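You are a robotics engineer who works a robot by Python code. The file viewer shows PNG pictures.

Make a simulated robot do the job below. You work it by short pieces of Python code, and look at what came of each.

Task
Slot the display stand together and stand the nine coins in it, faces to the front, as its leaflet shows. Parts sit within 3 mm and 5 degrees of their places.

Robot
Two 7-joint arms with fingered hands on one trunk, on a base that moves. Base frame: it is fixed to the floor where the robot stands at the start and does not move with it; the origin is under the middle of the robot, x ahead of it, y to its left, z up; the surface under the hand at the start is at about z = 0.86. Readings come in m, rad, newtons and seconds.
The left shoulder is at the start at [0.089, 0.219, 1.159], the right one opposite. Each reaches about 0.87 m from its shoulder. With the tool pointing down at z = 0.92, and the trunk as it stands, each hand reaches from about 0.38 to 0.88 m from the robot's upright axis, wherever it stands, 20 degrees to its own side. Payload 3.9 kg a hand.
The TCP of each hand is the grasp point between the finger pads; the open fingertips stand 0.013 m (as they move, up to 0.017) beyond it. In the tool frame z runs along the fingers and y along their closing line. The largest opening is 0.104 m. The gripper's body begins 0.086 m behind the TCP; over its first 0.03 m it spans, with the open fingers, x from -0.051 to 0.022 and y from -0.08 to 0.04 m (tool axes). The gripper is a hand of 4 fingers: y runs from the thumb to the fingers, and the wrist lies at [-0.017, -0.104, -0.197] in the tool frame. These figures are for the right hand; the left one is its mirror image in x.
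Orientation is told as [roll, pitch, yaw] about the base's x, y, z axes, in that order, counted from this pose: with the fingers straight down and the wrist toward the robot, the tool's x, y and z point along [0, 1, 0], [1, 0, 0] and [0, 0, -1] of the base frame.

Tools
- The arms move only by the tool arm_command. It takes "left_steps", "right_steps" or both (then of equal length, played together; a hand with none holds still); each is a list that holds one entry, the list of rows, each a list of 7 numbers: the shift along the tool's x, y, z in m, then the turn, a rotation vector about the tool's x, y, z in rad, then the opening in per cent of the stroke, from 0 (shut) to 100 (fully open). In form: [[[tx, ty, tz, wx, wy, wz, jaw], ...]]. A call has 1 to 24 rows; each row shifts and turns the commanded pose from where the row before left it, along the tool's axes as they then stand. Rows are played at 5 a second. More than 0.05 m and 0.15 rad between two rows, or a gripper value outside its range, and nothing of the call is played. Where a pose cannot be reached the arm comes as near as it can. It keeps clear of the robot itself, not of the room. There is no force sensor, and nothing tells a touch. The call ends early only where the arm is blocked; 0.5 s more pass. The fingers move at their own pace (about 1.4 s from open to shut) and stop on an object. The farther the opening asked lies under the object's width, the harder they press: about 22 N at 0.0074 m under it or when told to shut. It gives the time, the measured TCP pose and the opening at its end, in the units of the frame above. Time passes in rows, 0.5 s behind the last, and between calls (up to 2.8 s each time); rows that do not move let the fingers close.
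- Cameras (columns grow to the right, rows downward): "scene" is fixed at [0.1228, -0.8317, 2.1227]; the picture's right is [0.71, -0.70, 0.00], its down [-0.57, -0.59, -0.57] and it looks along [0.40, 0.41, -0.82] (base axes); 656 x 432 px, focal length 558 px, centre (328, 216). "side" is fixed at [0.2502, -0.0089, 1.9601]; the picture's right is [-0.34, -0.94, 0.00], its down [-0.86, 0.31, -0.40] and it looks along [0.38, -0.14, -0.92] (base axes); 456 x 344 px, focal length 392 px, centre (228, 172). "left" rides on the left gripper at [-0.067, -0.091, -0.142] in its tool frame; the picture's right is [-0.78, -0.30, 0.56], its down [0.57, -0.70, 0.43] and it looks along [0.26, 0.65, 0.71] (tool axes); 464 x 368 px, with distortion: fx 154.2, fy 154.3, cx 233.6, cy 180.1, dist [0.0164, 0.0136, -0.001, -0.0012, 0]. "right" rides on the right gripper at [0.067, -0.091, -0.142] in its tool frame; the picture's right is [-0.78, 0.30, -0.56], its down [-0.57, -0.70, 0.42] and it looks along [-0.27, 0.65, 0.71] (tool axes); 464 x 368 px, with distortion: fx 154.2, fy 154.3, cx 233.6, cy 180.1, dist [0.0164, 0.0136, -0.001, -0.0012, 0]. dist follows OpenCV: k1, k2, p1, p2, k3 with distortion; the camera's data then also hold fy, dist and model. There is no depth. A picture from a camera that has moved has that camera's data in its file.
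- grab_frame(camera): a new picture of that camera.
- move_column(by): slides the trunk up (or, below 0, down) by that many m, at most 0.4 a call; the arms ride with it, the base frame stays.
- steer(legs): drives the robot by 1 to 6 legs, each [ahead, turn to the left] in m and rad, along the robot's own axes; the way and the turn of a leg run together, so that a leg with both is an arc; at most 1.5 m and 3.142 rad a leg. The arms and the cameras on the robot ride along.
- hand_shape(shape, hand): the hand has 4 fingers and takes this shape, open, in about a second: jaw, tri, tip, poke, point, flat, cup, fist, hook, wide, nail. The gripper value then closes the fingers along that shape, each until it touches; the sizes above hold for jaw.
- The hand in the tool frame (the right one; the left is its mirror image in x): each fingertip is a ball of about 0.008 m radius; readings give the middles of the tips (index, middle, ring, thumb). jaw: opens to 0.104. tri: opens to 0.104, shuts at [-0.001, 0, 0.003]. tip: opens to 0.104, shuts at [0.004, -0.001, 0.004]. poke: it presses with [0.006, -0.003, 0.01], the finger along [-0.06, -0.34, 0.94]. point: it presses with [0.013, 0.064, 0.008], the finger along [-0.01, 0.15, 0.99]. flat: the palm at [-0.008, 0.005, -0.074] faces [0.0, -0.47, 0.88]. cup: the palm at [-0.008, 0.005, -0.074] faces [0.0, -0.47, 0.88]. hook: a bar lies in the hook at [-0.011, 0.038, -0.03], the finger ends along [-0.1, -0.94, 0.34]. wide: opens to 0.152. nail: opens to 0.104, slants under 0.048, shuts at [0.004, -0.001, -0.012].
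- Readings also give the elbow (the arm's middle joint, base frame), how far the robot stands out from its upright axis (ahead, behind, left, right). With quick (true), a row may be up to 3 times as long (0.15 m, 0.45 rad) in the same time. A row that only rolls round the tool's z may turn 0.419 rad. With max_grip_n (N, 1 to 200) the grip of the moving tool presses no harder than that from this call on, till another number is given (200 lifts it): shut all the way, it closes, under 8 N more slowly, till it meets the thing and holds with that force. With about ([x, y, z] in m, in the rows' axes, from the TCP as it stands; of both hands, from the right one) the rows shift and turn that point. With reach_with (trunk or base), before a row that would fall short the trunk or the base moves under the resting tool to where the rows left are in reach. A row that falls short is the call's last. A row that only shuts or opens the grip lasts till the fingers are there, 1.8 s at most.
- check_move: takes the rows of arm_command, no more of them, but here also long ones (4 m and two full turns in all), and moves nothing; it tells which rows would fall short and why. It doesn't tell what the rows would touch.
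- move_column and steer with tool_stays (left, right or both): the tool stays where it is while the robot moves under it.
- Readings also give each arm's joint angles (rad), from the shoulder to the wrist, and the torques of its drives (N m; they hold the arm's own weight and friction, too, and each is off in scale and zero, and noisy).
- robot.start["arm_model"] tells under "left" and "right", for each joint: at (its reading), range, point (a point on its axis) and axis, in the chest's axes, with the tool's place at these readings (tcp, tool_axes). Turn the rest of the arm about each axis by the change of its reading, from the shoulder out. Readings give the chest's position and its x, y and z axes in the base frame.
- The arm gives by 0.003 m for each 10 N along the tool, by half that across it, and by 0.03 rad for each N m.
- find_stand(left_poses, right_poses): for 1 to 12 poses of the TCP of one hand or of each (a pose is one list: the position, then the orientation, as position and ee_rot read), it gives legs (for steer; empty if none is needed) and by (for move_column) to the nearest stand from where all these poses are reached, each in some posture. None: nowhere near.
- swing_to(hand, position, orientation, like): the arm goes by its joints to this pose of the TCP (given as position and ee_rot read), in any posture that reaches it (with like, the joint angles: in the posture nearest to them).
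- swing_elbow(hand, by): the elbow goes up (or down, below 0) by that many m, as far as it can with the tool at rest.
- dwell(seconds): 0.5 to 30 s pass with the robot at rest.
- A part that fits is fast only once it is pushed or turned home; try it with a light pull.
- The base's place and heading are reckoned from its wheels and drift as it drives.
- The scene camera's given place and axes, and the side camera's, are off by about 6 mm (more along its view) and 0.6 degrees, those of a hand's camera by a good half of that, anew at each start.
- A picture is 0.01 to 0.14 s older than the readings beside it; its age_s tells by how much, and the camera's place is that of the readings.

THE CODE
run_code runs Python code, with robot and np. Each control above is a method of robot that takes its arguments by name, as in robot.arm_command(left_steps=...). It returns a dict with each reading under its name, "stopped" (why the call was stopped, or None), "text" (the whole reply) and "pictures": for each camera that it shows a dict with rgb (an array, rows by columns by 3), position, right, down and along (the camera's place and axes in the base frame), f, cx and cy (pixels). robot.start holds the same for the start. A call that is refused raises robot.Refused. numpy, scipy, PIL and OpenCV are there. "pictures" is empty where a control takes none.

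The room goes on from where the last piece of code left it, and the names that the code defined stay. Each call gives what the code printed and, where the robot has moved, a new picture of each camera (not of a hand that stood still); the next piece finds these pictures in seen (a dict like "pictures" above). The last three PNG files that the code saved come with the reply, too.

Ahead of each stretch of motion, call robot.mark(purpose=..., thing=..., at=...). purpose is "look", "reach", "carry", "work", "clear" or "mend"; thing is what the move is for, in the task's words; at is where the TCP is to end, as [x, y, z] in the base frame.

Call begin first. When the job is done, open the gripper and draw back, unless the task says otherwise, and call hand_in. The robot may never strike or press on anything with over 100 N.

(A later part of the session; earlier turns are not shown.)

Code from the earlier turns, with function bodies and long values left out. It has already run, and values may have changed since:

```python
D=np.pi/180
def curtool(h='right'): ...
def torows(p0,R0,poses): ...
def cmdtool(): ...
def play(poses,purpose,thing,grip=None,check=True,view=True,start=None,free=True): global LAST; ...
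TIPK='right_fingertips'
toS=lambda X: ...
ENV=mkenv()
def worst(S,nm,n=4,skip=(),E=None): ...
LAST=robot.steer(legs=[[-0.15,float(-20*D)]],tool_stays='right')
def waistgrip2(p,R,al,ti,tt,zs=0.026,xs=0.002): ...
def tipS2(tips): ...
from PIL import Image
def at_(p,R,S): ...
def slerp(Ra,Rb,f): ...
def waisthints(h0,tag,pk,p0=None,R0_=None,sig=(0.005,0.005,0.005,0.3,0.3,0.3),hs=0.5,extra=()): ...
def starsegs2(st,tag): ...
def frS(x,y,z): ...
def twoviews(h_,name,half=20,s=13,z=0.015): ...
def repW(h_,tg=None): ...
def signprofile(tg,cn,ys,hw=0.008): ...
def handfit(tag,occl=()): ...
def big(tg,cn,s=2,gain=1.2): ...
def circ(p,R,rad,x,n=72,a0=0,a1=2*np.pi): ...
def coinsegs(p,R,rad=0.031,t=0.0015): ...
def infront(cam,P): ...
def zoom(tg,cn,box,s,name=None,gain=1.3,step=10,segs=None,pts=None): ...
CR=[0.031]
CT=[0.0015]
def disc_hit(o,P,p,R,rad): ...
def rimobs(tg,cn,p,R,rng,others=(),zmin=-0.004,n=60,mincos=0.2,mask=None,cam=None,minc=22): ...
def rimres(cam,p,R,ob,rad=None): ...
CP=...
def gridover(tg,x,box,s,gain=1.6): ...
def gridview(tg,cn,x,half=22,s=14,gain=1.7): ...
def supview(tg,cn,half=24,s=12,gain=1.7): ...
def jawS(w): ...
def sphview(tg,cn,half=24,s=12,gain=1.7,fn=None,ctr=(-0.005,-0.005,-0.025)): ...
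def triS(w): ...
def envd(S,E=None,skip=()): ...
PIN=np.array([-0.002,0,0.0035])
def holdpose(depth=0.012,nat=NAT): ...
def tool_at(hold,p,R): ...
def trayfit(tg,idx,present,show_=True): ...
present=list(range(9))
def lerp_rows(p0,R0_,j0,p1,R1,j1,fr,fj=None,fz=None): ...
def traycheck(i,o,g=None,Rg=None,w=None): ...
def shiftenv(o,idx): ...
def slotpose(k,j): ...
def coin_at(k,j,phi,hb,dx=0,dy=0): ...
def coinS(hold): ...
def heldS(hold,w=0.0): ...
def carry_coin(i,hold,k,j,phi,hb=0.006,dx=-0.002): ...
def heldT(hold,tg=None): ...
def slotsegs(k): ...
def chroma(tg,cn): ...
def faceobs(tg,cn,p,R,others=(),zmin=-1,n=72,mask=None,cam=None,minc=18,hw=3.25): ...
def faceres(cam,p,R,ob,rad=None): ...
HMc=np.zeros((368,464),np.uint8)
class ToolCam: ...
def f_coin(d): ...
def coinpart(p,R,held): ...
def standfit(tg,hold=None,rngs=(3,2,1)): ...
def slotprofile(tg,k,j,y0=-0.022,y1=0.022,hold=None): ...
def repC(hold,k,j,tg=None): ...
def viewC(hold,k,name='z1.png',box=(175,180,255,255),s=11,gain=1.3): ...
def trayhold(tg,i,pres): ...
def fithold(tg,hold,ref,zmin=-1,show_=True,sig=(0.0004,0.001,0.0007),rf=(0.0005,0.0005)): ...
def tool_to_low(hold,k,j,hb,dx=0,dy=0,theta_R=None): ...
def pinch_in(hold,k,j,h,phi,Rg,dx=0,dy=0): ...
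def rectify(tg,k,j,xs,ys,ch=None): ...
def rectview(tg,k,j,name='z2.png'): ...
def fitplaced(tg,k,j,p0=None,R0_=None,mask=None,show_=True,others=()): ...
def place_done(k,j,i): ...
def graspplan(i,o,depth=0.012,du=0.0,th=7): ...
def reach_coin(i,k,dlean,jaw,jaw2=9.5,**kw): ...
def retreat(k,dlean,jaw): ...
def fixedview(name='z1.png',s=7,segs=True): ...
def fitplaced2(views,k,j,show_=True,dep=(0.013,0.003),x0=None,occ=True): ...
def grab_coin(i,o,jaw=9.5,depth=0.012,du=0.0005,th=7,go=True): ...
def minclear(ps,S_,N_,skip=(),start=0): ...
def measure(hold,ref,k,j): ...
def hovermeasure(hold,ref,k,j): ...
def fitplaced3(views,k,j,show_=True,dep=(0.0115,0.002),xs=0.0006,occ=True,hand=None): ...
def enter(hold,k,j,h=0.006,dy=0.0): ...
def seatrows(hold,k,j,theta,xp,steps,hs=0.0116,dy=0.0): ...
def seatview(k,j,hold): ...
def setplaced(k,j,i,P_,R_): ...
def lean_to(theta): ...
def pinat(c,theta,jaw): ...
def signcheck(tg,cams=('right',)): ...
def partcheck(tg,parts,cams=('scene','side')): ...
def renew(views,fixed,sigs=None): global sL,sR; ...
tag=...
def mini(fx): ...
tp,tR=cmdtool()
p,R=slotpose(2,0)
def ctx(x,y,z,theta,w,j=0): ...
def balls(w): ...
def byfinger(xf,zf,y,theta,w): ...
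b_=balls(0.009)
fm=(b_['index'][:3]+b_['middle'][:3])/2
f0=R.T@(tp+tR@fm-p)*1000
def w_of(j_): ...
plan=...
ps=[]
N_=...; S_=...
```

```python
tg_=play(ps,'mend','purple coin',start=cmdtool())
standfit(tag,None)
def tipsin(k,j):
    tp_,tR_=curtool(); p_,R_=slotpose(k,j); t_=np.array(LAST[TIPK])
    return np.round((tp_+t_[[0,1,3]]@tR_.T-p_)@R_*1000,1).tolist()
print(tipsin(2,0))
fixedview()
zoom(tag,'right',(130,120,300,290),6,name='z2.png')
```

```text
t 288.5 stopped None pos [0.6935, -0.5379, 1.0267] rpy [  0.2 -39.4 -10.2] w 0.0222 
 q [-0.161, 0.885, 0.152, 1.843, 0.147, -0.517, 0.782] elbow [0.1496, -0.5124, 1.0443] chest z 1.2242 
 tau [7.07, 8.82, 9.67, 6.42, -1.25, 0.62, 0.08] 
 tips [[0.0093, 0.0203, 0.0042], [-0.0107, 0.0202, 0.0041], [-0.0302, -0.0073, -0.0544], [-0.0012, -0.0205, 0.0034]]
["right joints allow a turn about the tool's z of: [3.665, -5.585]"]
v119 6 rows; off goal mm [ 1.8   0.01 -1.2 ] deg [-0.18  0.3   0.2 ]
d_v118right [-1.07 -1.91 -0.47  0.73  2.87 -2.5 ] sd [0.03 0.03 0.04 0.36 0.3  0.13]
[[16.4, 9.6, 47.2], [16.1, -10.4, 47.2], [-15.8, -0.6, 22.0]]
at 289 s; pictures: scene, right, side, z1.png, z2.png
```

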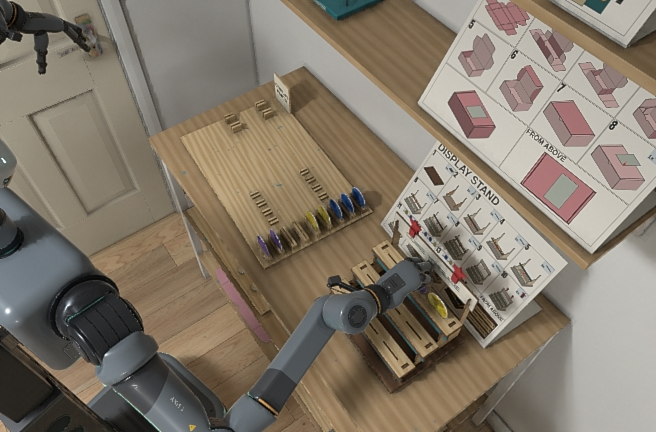

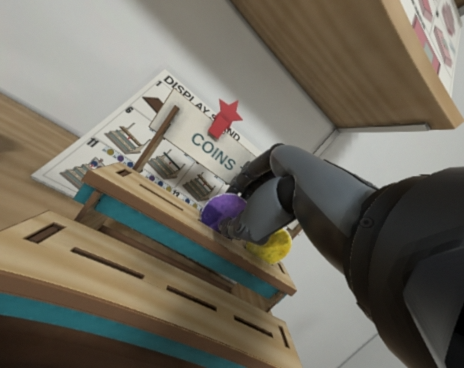

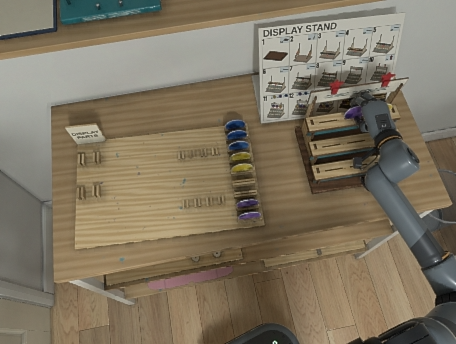

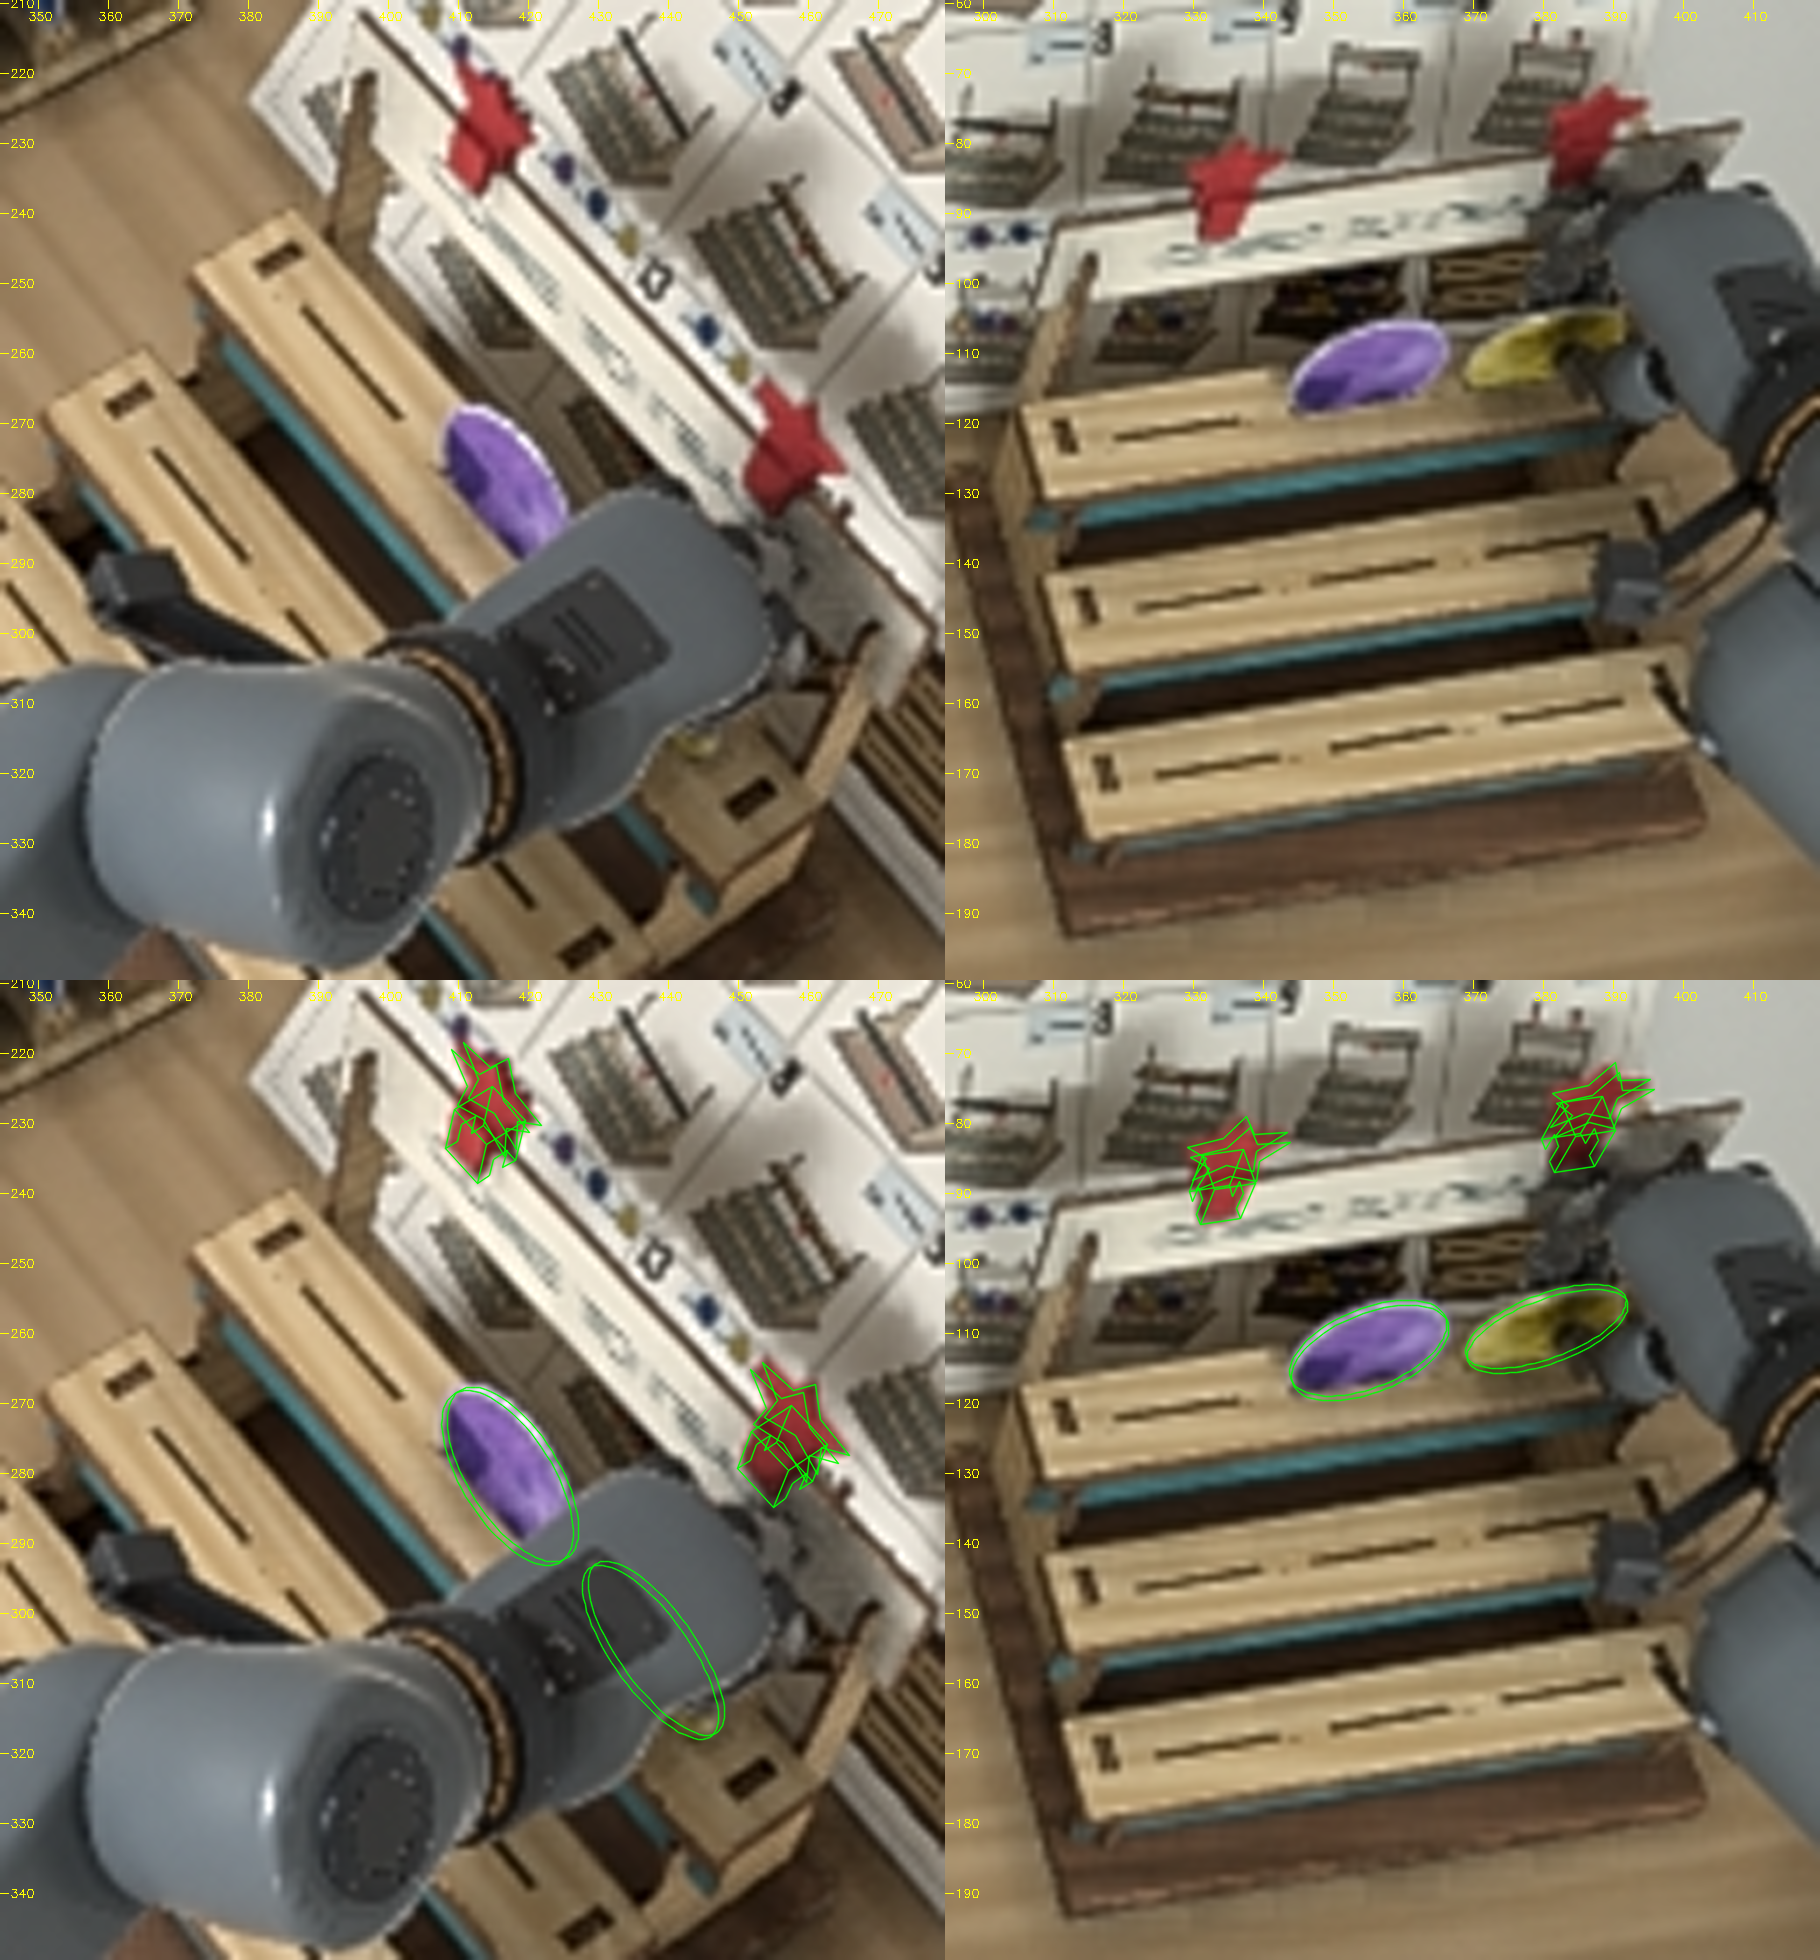

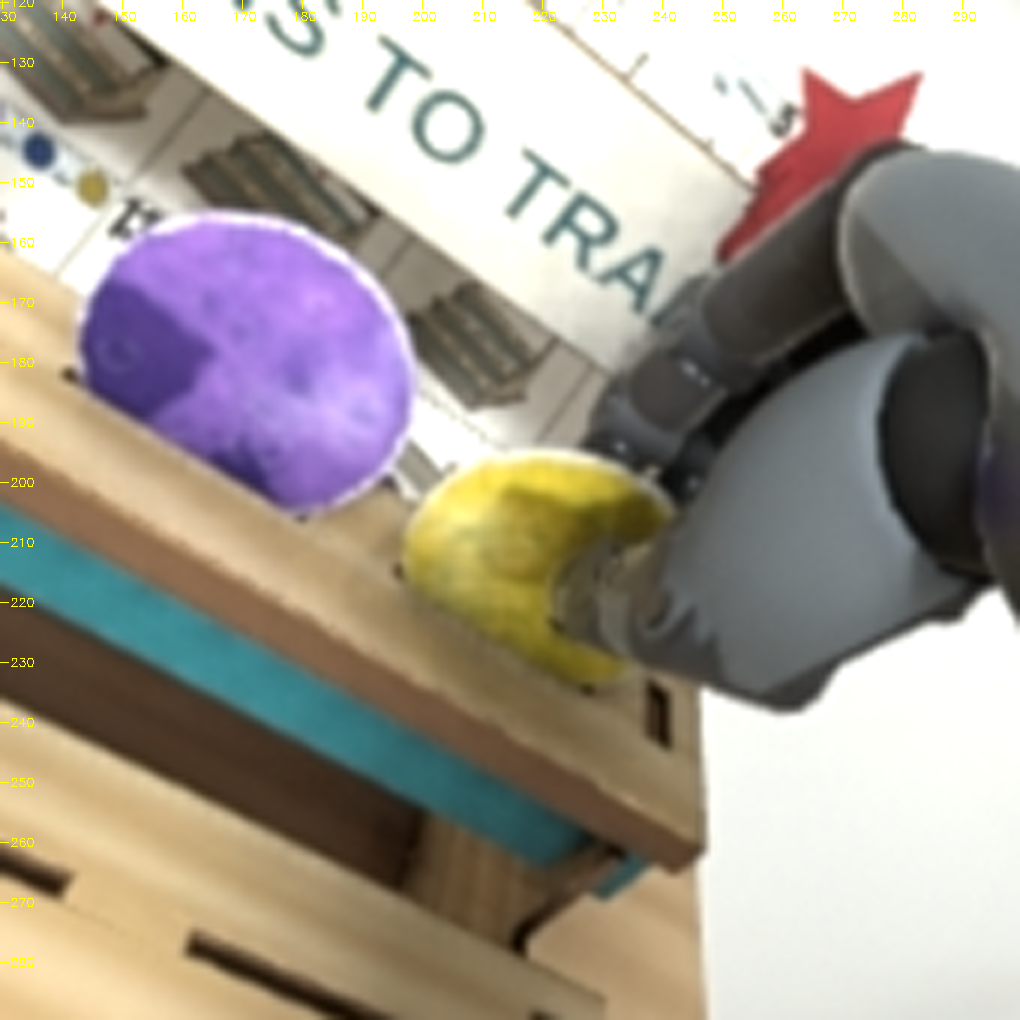

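```python
tag=tg_
standfit(tag,None)
print(tipsin(2,0))
Pq,Rq=fitplaced3([(tag,'scene',None)],2,-1,dep=(0.0113,0.0006))
fixedview()
zoom(tag,'right',(170,130,310,280),7,name='z2.png',segs=sum([coinsegs(ENV[n_][0],ENV[n_][1],CR[0],CT) for n_ in ('placed20','placed2-1')],[]))
```

```text
d_v119right [-0.51 -0.9  -1.67 -0.36  1.61 -2.02] sd [0.03 0.02 0.05 0.43 0.38 0.12]
[[14.6, 9.2, 48.0], [14.4, -10.8, 47.9], [-17.5, -1.1, 22.7]]
in slot (2, -1) lean 2.6 depth 11.3 side 2.1 x -0.1 border 0.6 centre [-1.3  2.1 20.2] n [(11, 0)] sd [0.9 0.6 1.  0.6 0.4] rms 0.42
Traceback (most recent call last):
  File "code286", line 6, in <module>
    zoom(tag,'right',(170,130,310,280),7,name='z2.png',segs=sum([coinsegs(ENV[n_][0],ENV[n_][1],CR[0],CT) for n_ in ('placed20','placed2-1')],[]))
                                                                 ~~~~~~~~^^^^^^^^^^^^^^^^^^^^^^^^^^^^^^^^
  File "code217", line 12, in coinsegs
    def coinsegs(p,R,rad=0.031,t=0.0015): return [circ(p,R,rad,-t),circ(p,R,rad,t)]
                                                               ^^
TypeError: bad operand type for unary -: 'list'
at 289 s; pictures: z1.png
```

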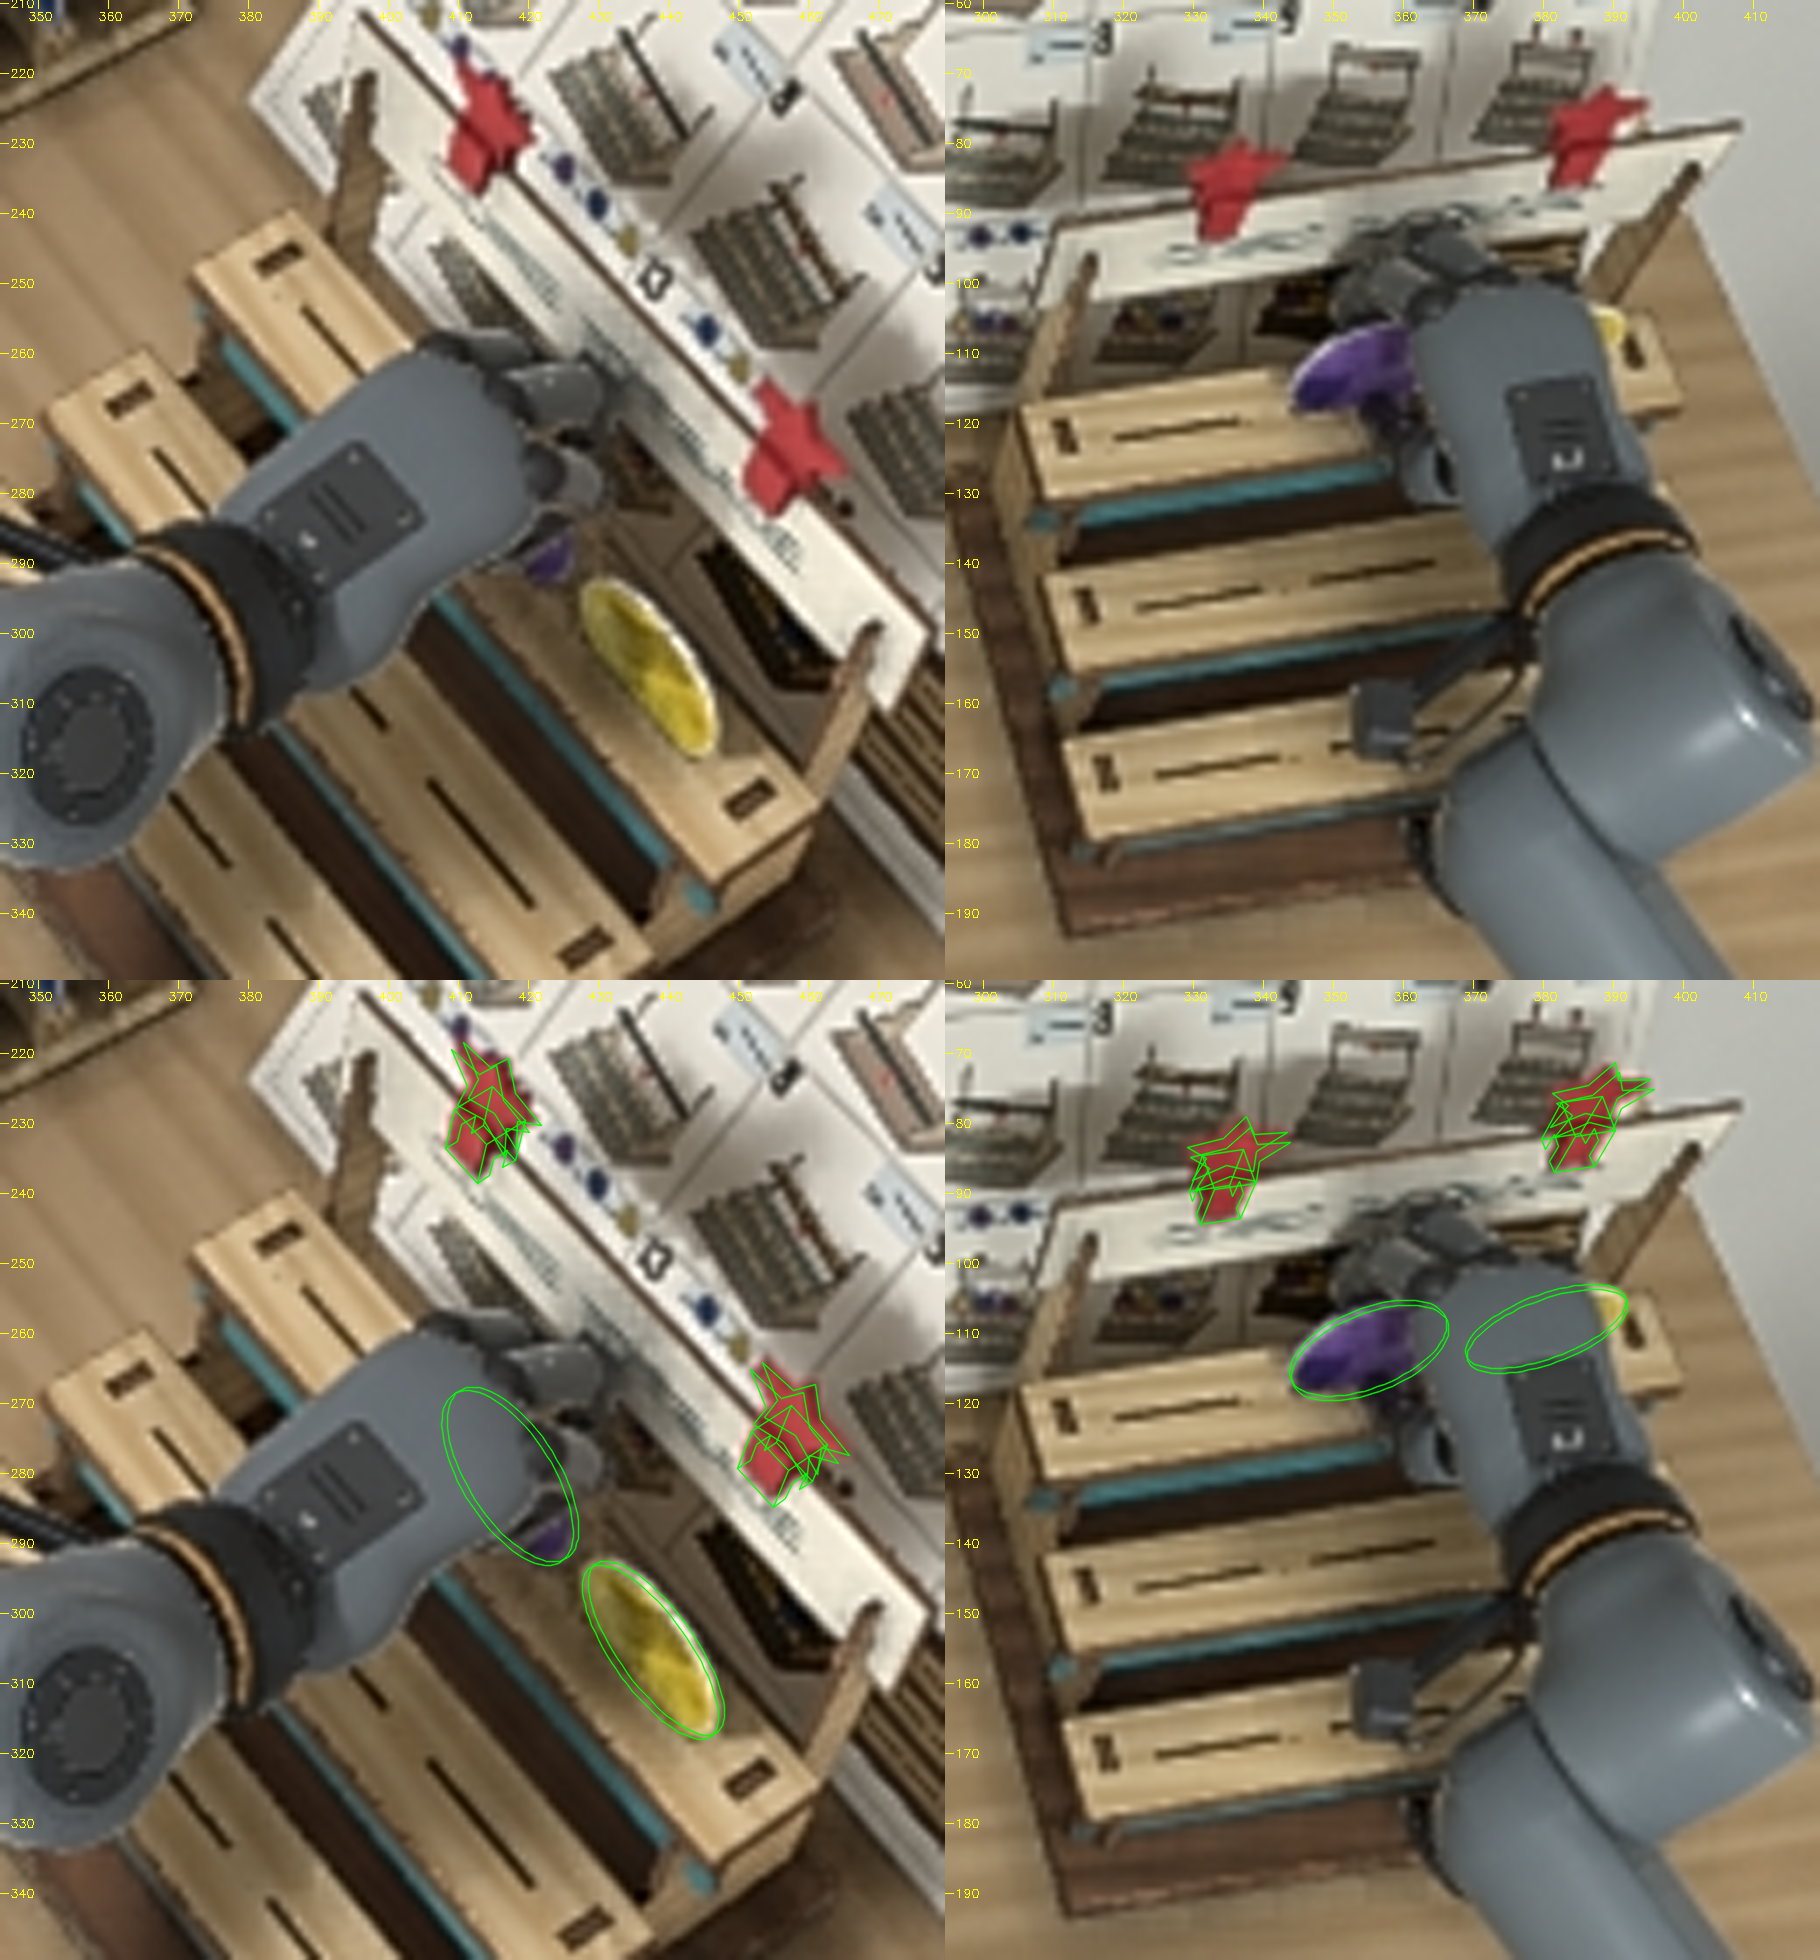

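```python
def placedsegs(): return sum([coinsegs(ENV[n_][0],ENV[n_][1],CR[0],CT[0]) for n_ in ENV if n_.startswith('placed')],[])
print(CT,CR)
a_=zoom(tag,'right',(190,170,300,280),9); b_=zoom(tag,'right',(190,170,300,280),9,segs=placedsegs()+slotsegs(2))
Image.fromarray(np.hstack([a_,b_])).save('z2.png')
print(mini(fitplaced3))
```

```text
[0.0012] [np.float64(0.031561848873112995)]
slotpose k, j ()2 ->p ->R np array|self 2 D * dep 0 [] 0 0 0.0006 lis5 ()1 ->x views t_ cn _ lis0 for ->t_, cn ->_ camT B v t_, cn ()3 ->_ ->cn ->t_ ->cams ; occ if PLACED items|self ()0 kk v lis0 for ->kk, v kk, k j tup2 bool(!=) if v 1 [] ->v ->kk lis0 ->others ; R p tup2 <code object pose at 0x7 ->pose ; (2, 1.5, 1.2) for ->rng ; zip views cams ()2 t_ cn m cam lis0 for ->t_, cn ->m ->cam rimobs t_, cn lis2 pose x ()1 rng others ()6 -0.012 cn 'right' bool(==) if 72 24 m cam 12 0.1 ('zmin', 'n', 'mask', 'c con6 ()1 ->cam ->m ->cn ->t_ ->ro ; zip views cams ()2 t_ cn m cam lis0 for ->t_, cn ->m ->cam cn 'right' bool(==) if faceobs t_, cn lis2 pose x ()1 others ()6 -0.014 m cam 72 ('zmin', 'mask', 'cam',  con4 ()1 lis0 ->cam ->m ->cn ->t_ ->fo ; cams dep fo pose ro views xs tup7 <code object fn at 0x55e ->fn ; least_squares fn x 'soft_l1' lis0 (0.02, 0.001, 0.001, 0.0 ('loss', 'x_scale') ()4 ->res res x ->x ; pose x ()1 ->P_ ->R_ ; show_ if print 'in slot' k, j tup2 'lean %.1f depth %.1f si tuple x 1 D / 1000.0 1000.0 1000.0 1000.0 lis5 * ()1 % 'centre' R T P_ p - @ 1000 * round|self 1 ()1 'n' zip ro fo ()2 o f lis0 for ->o ->f len o ()1 len f ()1 tup2 ->f ->o 'sd' np sqrt|self np diag|self np linalg inv|self res jac T res jac @ ()1 ()1 ()1 1 D / 1000.0 1000.0 1000.0 1000.0 lis5 * round|self 1 ()1 'rms %.2f' np sqrt|self np mean|self res fun 2 ** ()1 ()1 % ()10 ; ro 0 [] fo 0 [] + o lis0 for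 ->o o 1 [] ->o fitplaced3 ->pts P_ R_ tup2 ret ; ->_ ->cn ->t_ ; ->v ->kk ; ->cam ->m ->cn ->t_ ; ->cam ->m ->cn ->t_ ; ->f ->o ; ->o
at 289 s; pictures: z2.png
```

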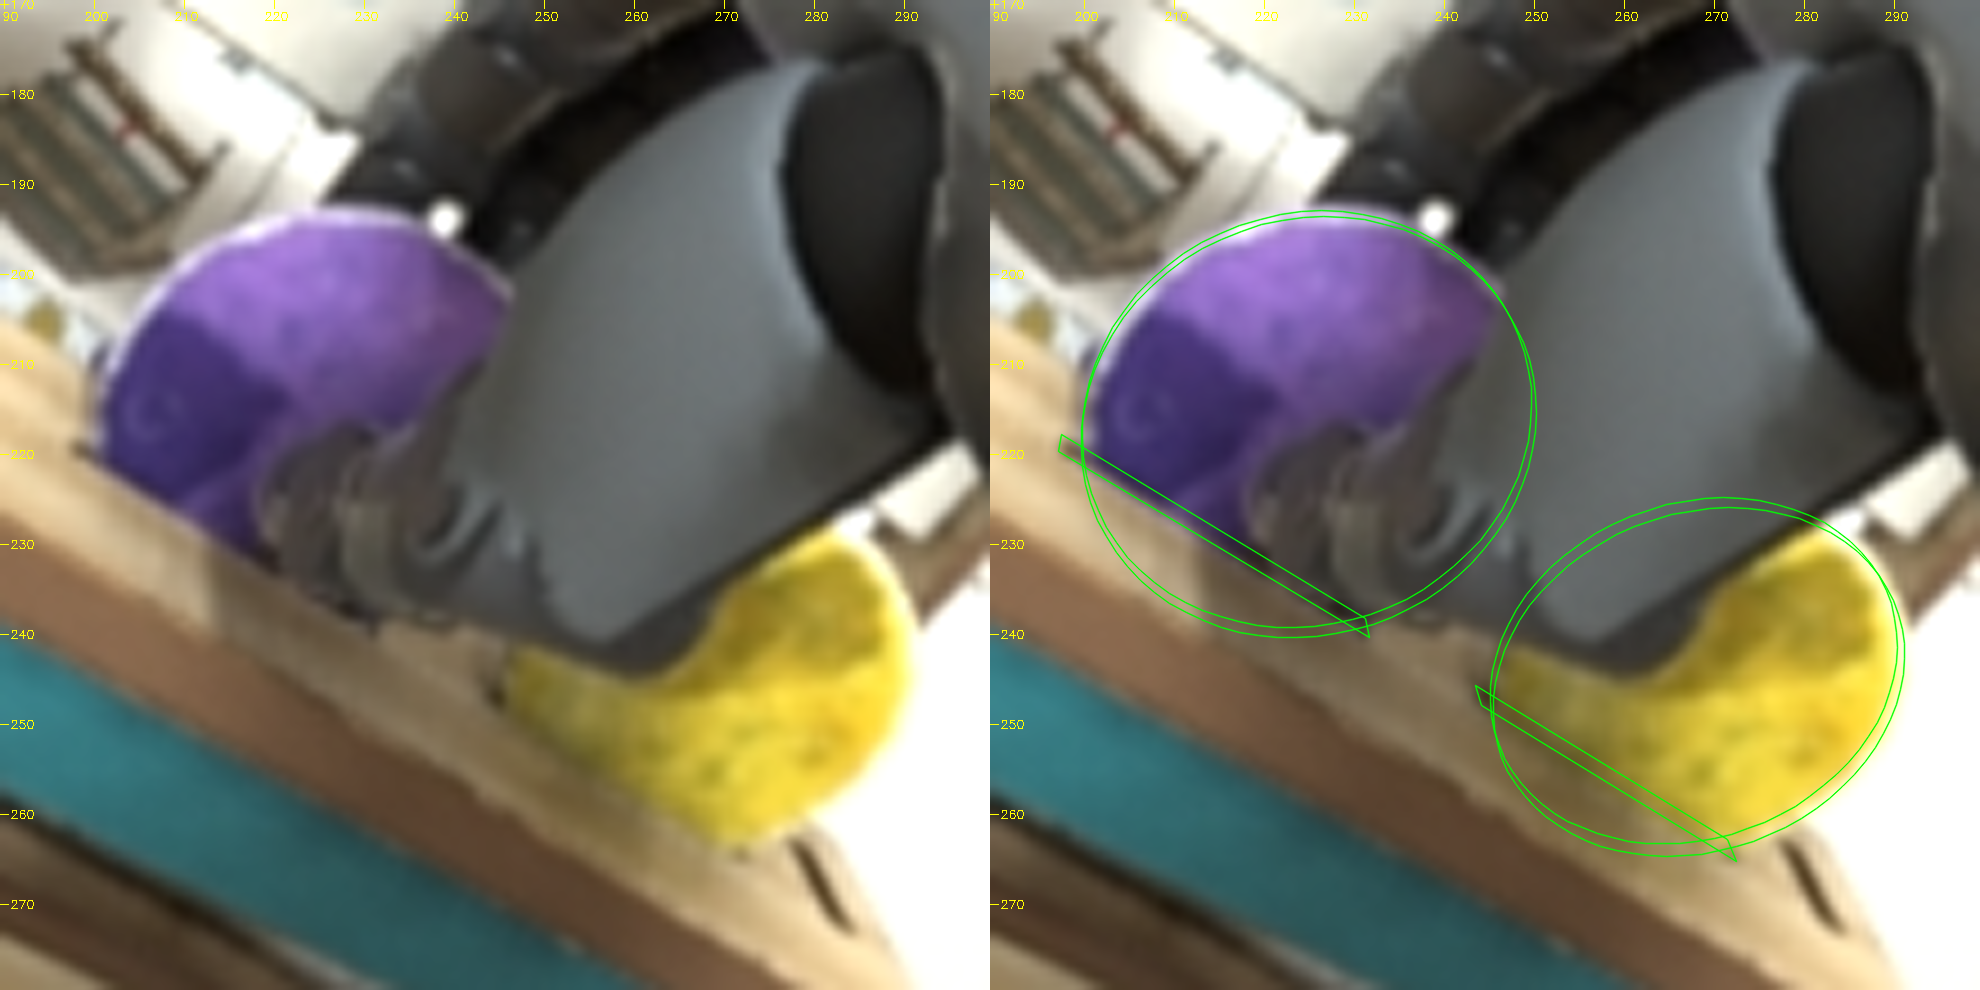

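```python
tp,tR=curtool(); p,R=slotpose(2,0)
ps=[(tp+R@np.array([-0.004,0.0005,0]),tR,24),(tp+R@np.array([-0.0068,0.0008,0]),tR,24)]
tag=play(ps,'mend','purple coin')
standfit(tag,None)
print(tipsin(2,0))
Pq,Rq=fitplaced3([(tag,'right',HMc),(tag,'side',None)],2,0,dep=(0.0113,0.0005))
Pq,Rq=fitplaced3([(tag,'right',HMc)],2,0,dep=(0.0113,0.0005))
a_=zoom(tag,'right',(190,170,300,280),9); b_=zoom(tag,'right',(190,170,300,280),9,segs=coinsegs(Pq,Rq,CR[0],CT[0])+slotsegs(2))
Image.fromarray(np.hstack([a_,b_])).save('z2.png')
a_=zoom('v119','side',(335,90,380,130),20,segs=placedsegs()); b_=zoom(tag,'side',(335,90,380,130),20,segs=placedsegs())
Image.fromarray(np.hstack([a_,b_])).save('z1.png')
```

```text
t 289.2 stopped None pos [0.6852, -0.535, 1.0269] rpy [  0.1 -39.5 -10.1] w 0.0222 
 q [-0.187, 0.878, 0.166, 1.873, 0.141, -0.52, 0.785] elbow [0.1407, -0.5107, 1.0403] chest z 1.2242 
 tau [7.29, 7.75, 9.46, 6.44, -1.2, 0.55, 0.09] 
 tips [[0.0093, 0.0203, 0.0042], [-0.0107, 0.0202, 0.0041], [-0.0302, -0.0073, -0.0544], [-0.0012, -0.0205, 0.0034]]
["right joints allow a turn about the tool's z of: [3.665, -5.585]"]
v120 2 rows; off goal mm [1.91 1.22 1.73] deg [-0.07  0.04  0.02]
d_v120right [-0.72 -1.4  -1.16  0.19  3.13 -1.97] sd [0.03 0.02 0.05 0.5  0.4  0.12]
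[[6.9, 10.1, 48.8], [6.7, -9.9, 48.7], [-25.2, -0.2, 23.5]]
in slot (2, 0) lean 1.1 depth 11.2 side -1.4 x -0.1 border 0.2 centre [-0.6 -1.4 20.4] n [(12, 20), (6, 0)] sd [1.2 0.4 0.3 0.6 0.2] rms 0.39
in slot (2, 0) lean 0.5 depth 11.3 side -1.5 x -0.0 border 0.2 centre [-0.2 -1.5 20.3] n [(13, 21)] sd [1.7 0.5 0.3 0.6 0.2] rms 0.43
at 289 s; pictures: scene, right, side, z2.png, z1.png
```

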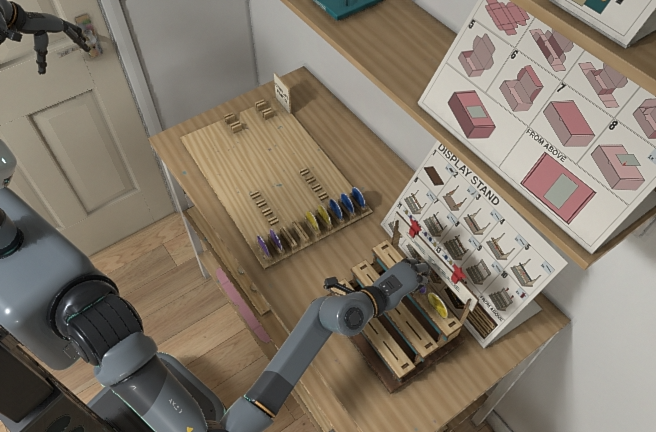

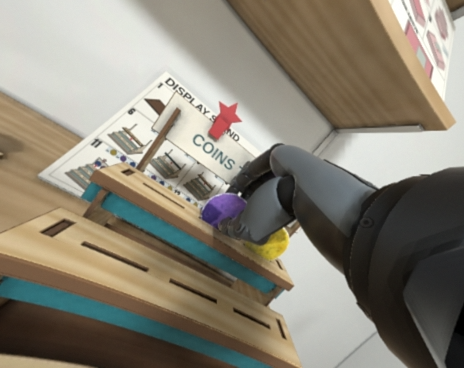

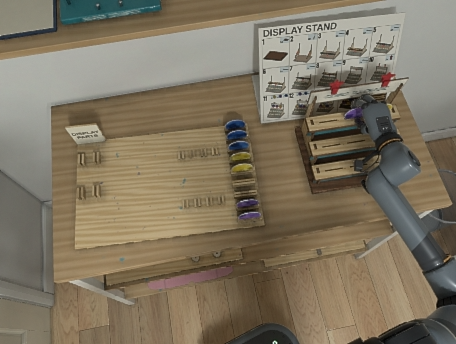

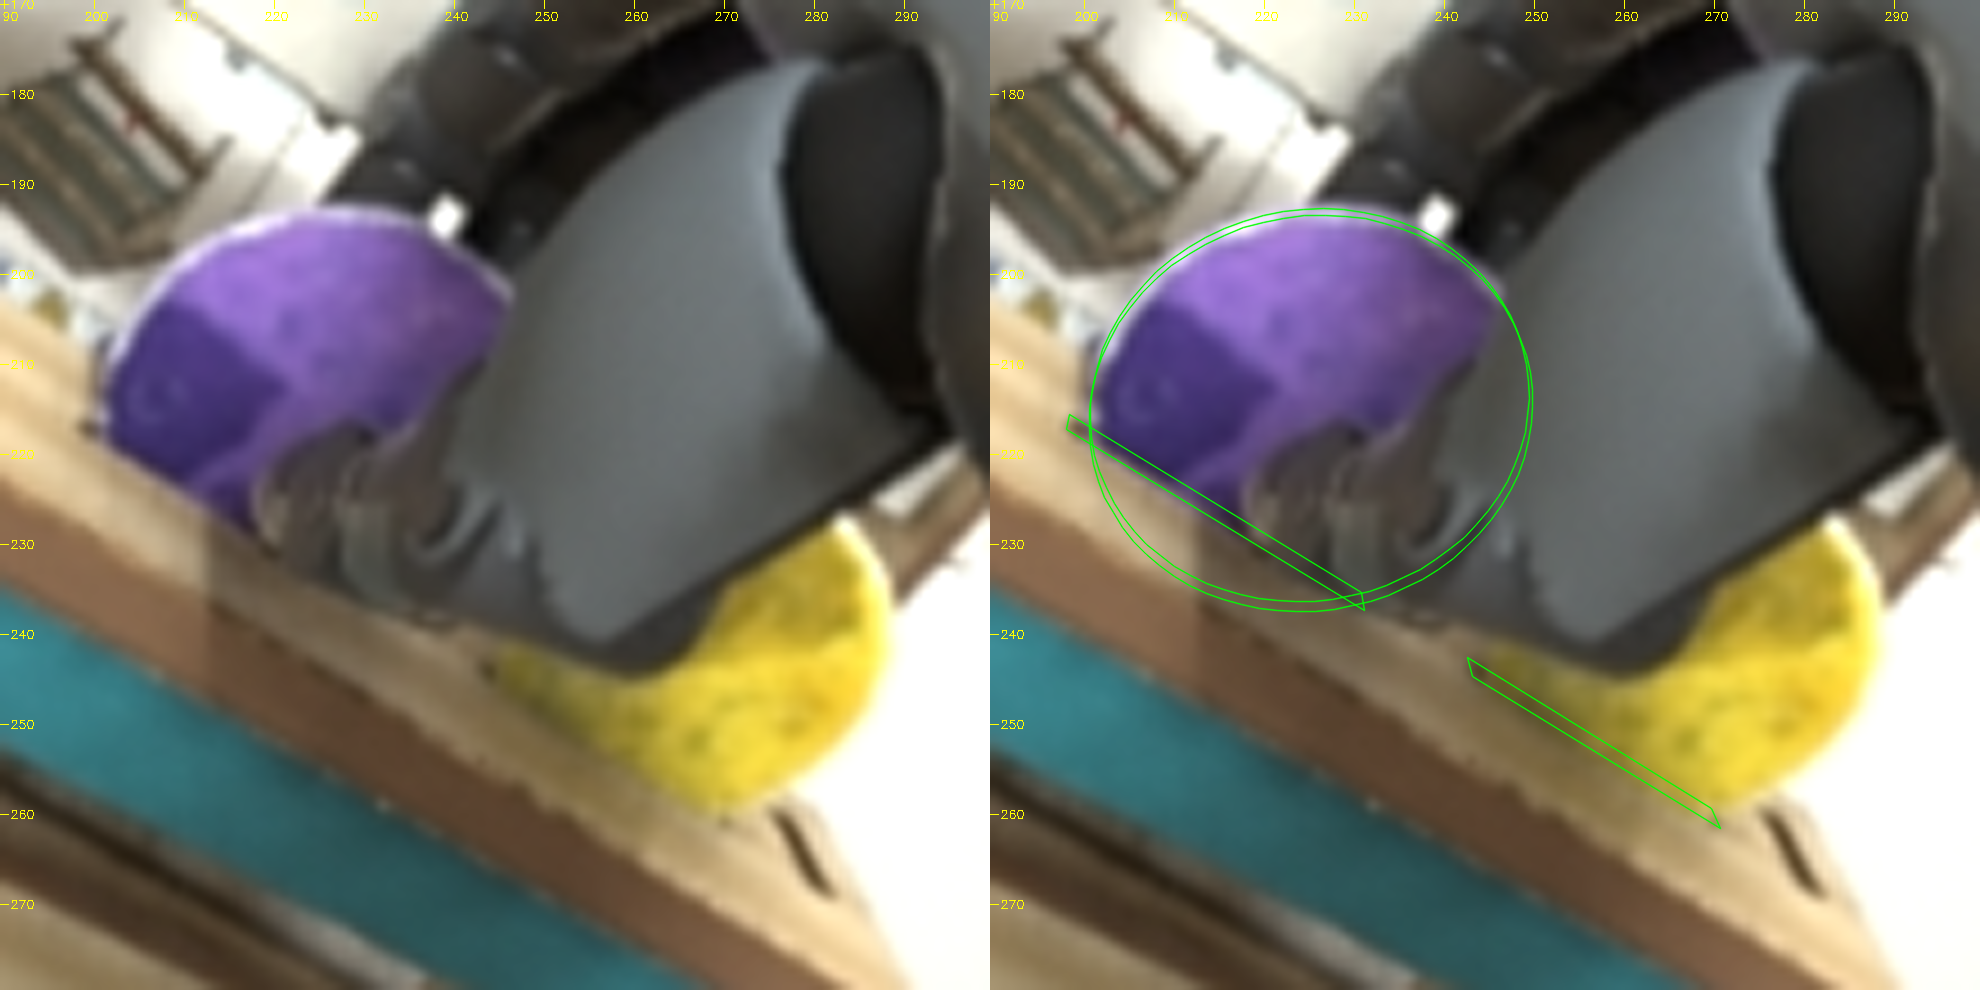

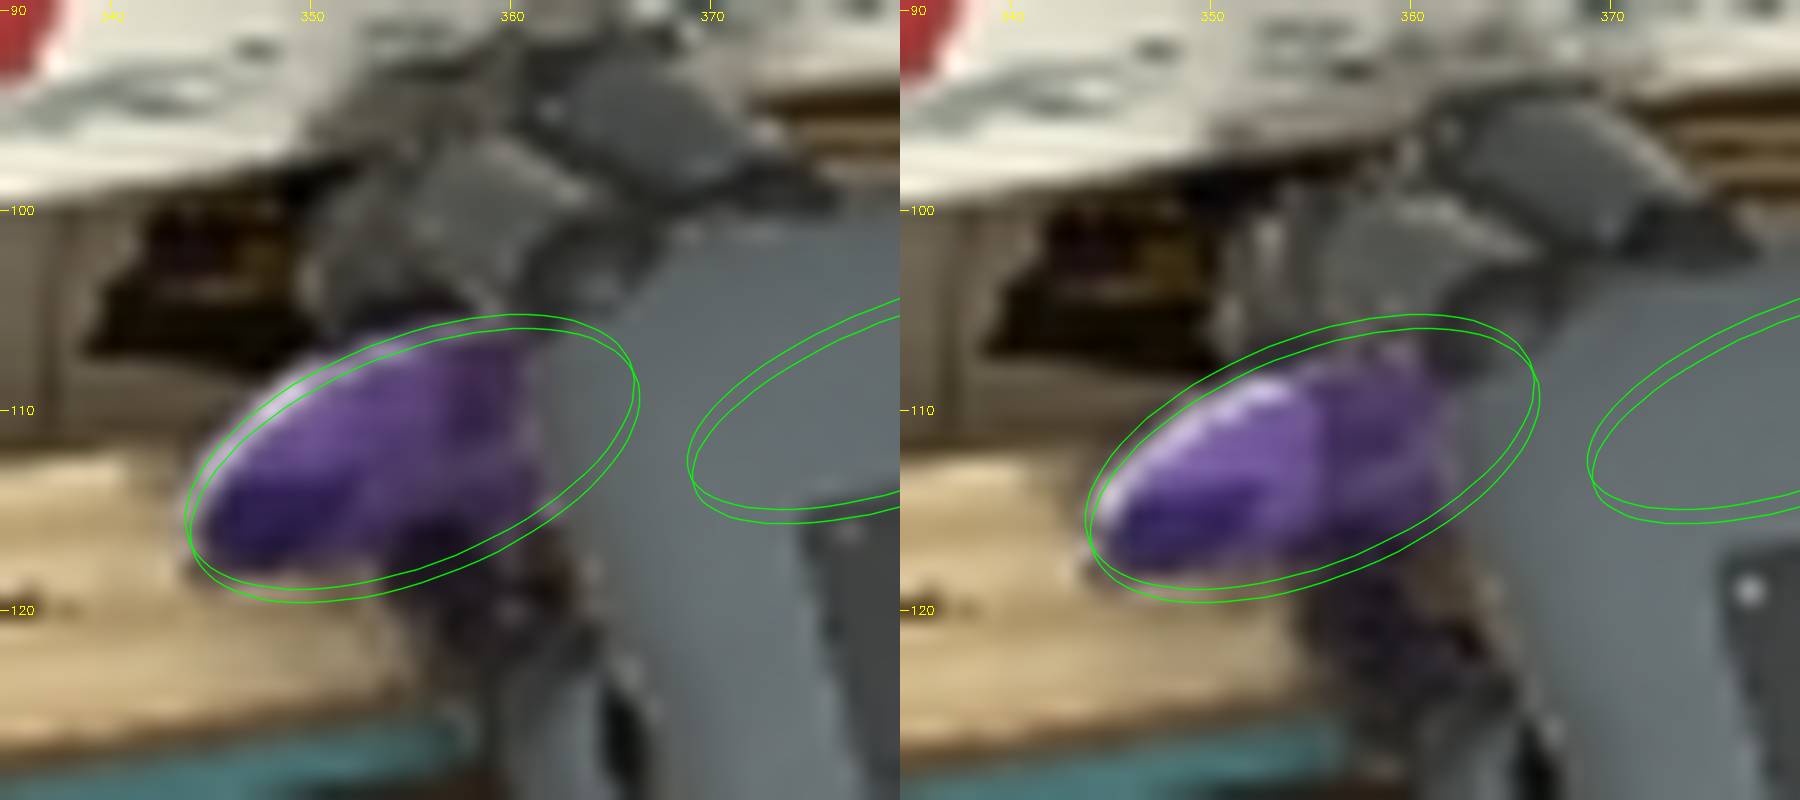

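```python
setplaced(2,0,2,Pq,Rq)
ps,st_=reach_coin(8,2,0,24)
p,R=slotpose(2,0)
ps[0]=(ps[0][0]+R@np.array([-0.0006,0,0]),ps[0][1],24); ps[1]=(ps[1][0]+R@np.array([-0.0006,0,0]),ps[1][1],24)
for q_ in ps: print(np.round(toS(q_[0])*1000,1),round(np.arcsin(q_[1][2,1])/D,1),round(q_[2],1))
minclear(ps[:6],*triS(w_of(24)),start=2); minclear(ps,*triS(0.012),start=3)
print(len(ps))
```

```text
[ 41.1   1.5 153.3] 39.5 24
[ 40.8   1.5 162.3] 39.5 24
[ 40.9   3.5 176.3] 39.5 24
[ 35.5  11.9 181.7] 39.5 18.4
[ 26.6  34.9 189.6] 38.2 9.5
[ 24.1  77.9 187.5] 32.6 9.5
[ 21.8 120.9 185.2] 27.0 9.5
[ 25.7 161.3 179.5] 22.1 9.5
[ 39.2 197.4 168.4] 18.2 9.5
[ 61.8 229.4 152.2] 15.4 9.5
[ 86.3 260.5 135. ] 12.8 9.5
[110.9 291.7 117.8] 10.2 9.5
[135.1 322.4 100.2] 7.6 9.5
[140.5 329.2  78.3] 7.0 9.5
[140.5 329.2  67. ] 7.0 9.5
margin 0.44; middle-sign 13@2; thumb-placed20 15@2; index-sign 17@2; middle-placed20 17@2; index-placed20 18@2
margin 0.42; thumb-coin8 6@14; middle-coin8 13@14; index-coin8 13@14; middle-placed20 17@3; thumb-placed20 17@3; thumb-coin7 19@14
15
at 289 s; pictures: none, as the robot has not moved
```

```python
tag=play(ps,'reach','blue coin',start=st_)
o_=trayfit(tag,[6,7,8],present); traycheck(8,o_)
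Pq,Rq=fitplaced3([(tag,'scene',None),(tag,'side',None)],2,0,dep=(0.0113,0.0005))
Pq2,Rq2=fitplaced3([(tag,'scene',None),(tag,'side',None)],2,-1,dep=(0.0113,0.0005))
fixedview()
zoom(tag,'right',(170,170,280,280),9,name='z2.png',segs=sum([coinsegs(CP[i_][0]+o_,CP[i_][1],CR[0],CT[0]) for i_ in (6,7,8)],[]))
```

```text
t 292.7 stopped None pos [0.839, -0.2288, 0.9425] rpy [ -0.3  -6.8 -12.1] w 0.0103 
 q [0.867, 0.541, -0.651, 1.145, 0.311, -1.141, 0.937] elbow [0.3895, -0.3514, 1.0878] chest z 1.2225 
 tau [18.76, 4.49, 7.45, 5.83, -1.67, 0.43, -0.01] 
 tips [[0.0084, 0.0131, 0.004], [-0.0115, 0.0125, 0.0044], [-0.0302, -0.0073, -0.0544], [-0.0004, -0.0125, 0.0031]]
["right joints allow a turn about the tool's z of: [0.873, -1.222]"]
v121 15 rows; off goal mm [ 1.37  1.05 -2.58] deg [-0.02  0.23  0.17]
coins seen shifted (u,v,z) mm [ 1.56  1.67 -0.98] n {6: 23, 7: 23, 8: 8} rms 0.36
tips against the coin (u,v,z over its top) mm [[16.6, 9.5, 10.5], [16.1, -10.4, 10.1], [-8.9, 0.7, 8.4]]
in slot (2, 0) lean 1.1 depth 11.2 side -0.1 x -0.2 border 0.6 centre [-0.7 -0.1 20.3] n [(11, 0), (10, 0)] sd [0.9 0.5 0.8 0.6 0.4] rms 0.30
in slot (2, -1) lean 2.8 depth 11.2 side 0.8 x -0.4 border 0.6 centre [-1.7  0.8 20.3] n [(11, 0), (11, 0)] sd [1.  0.5 0.9 0.8 0.4] rms 0.58
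at 293 s; pictures: scene, right, side, z1.png, z2.png
```

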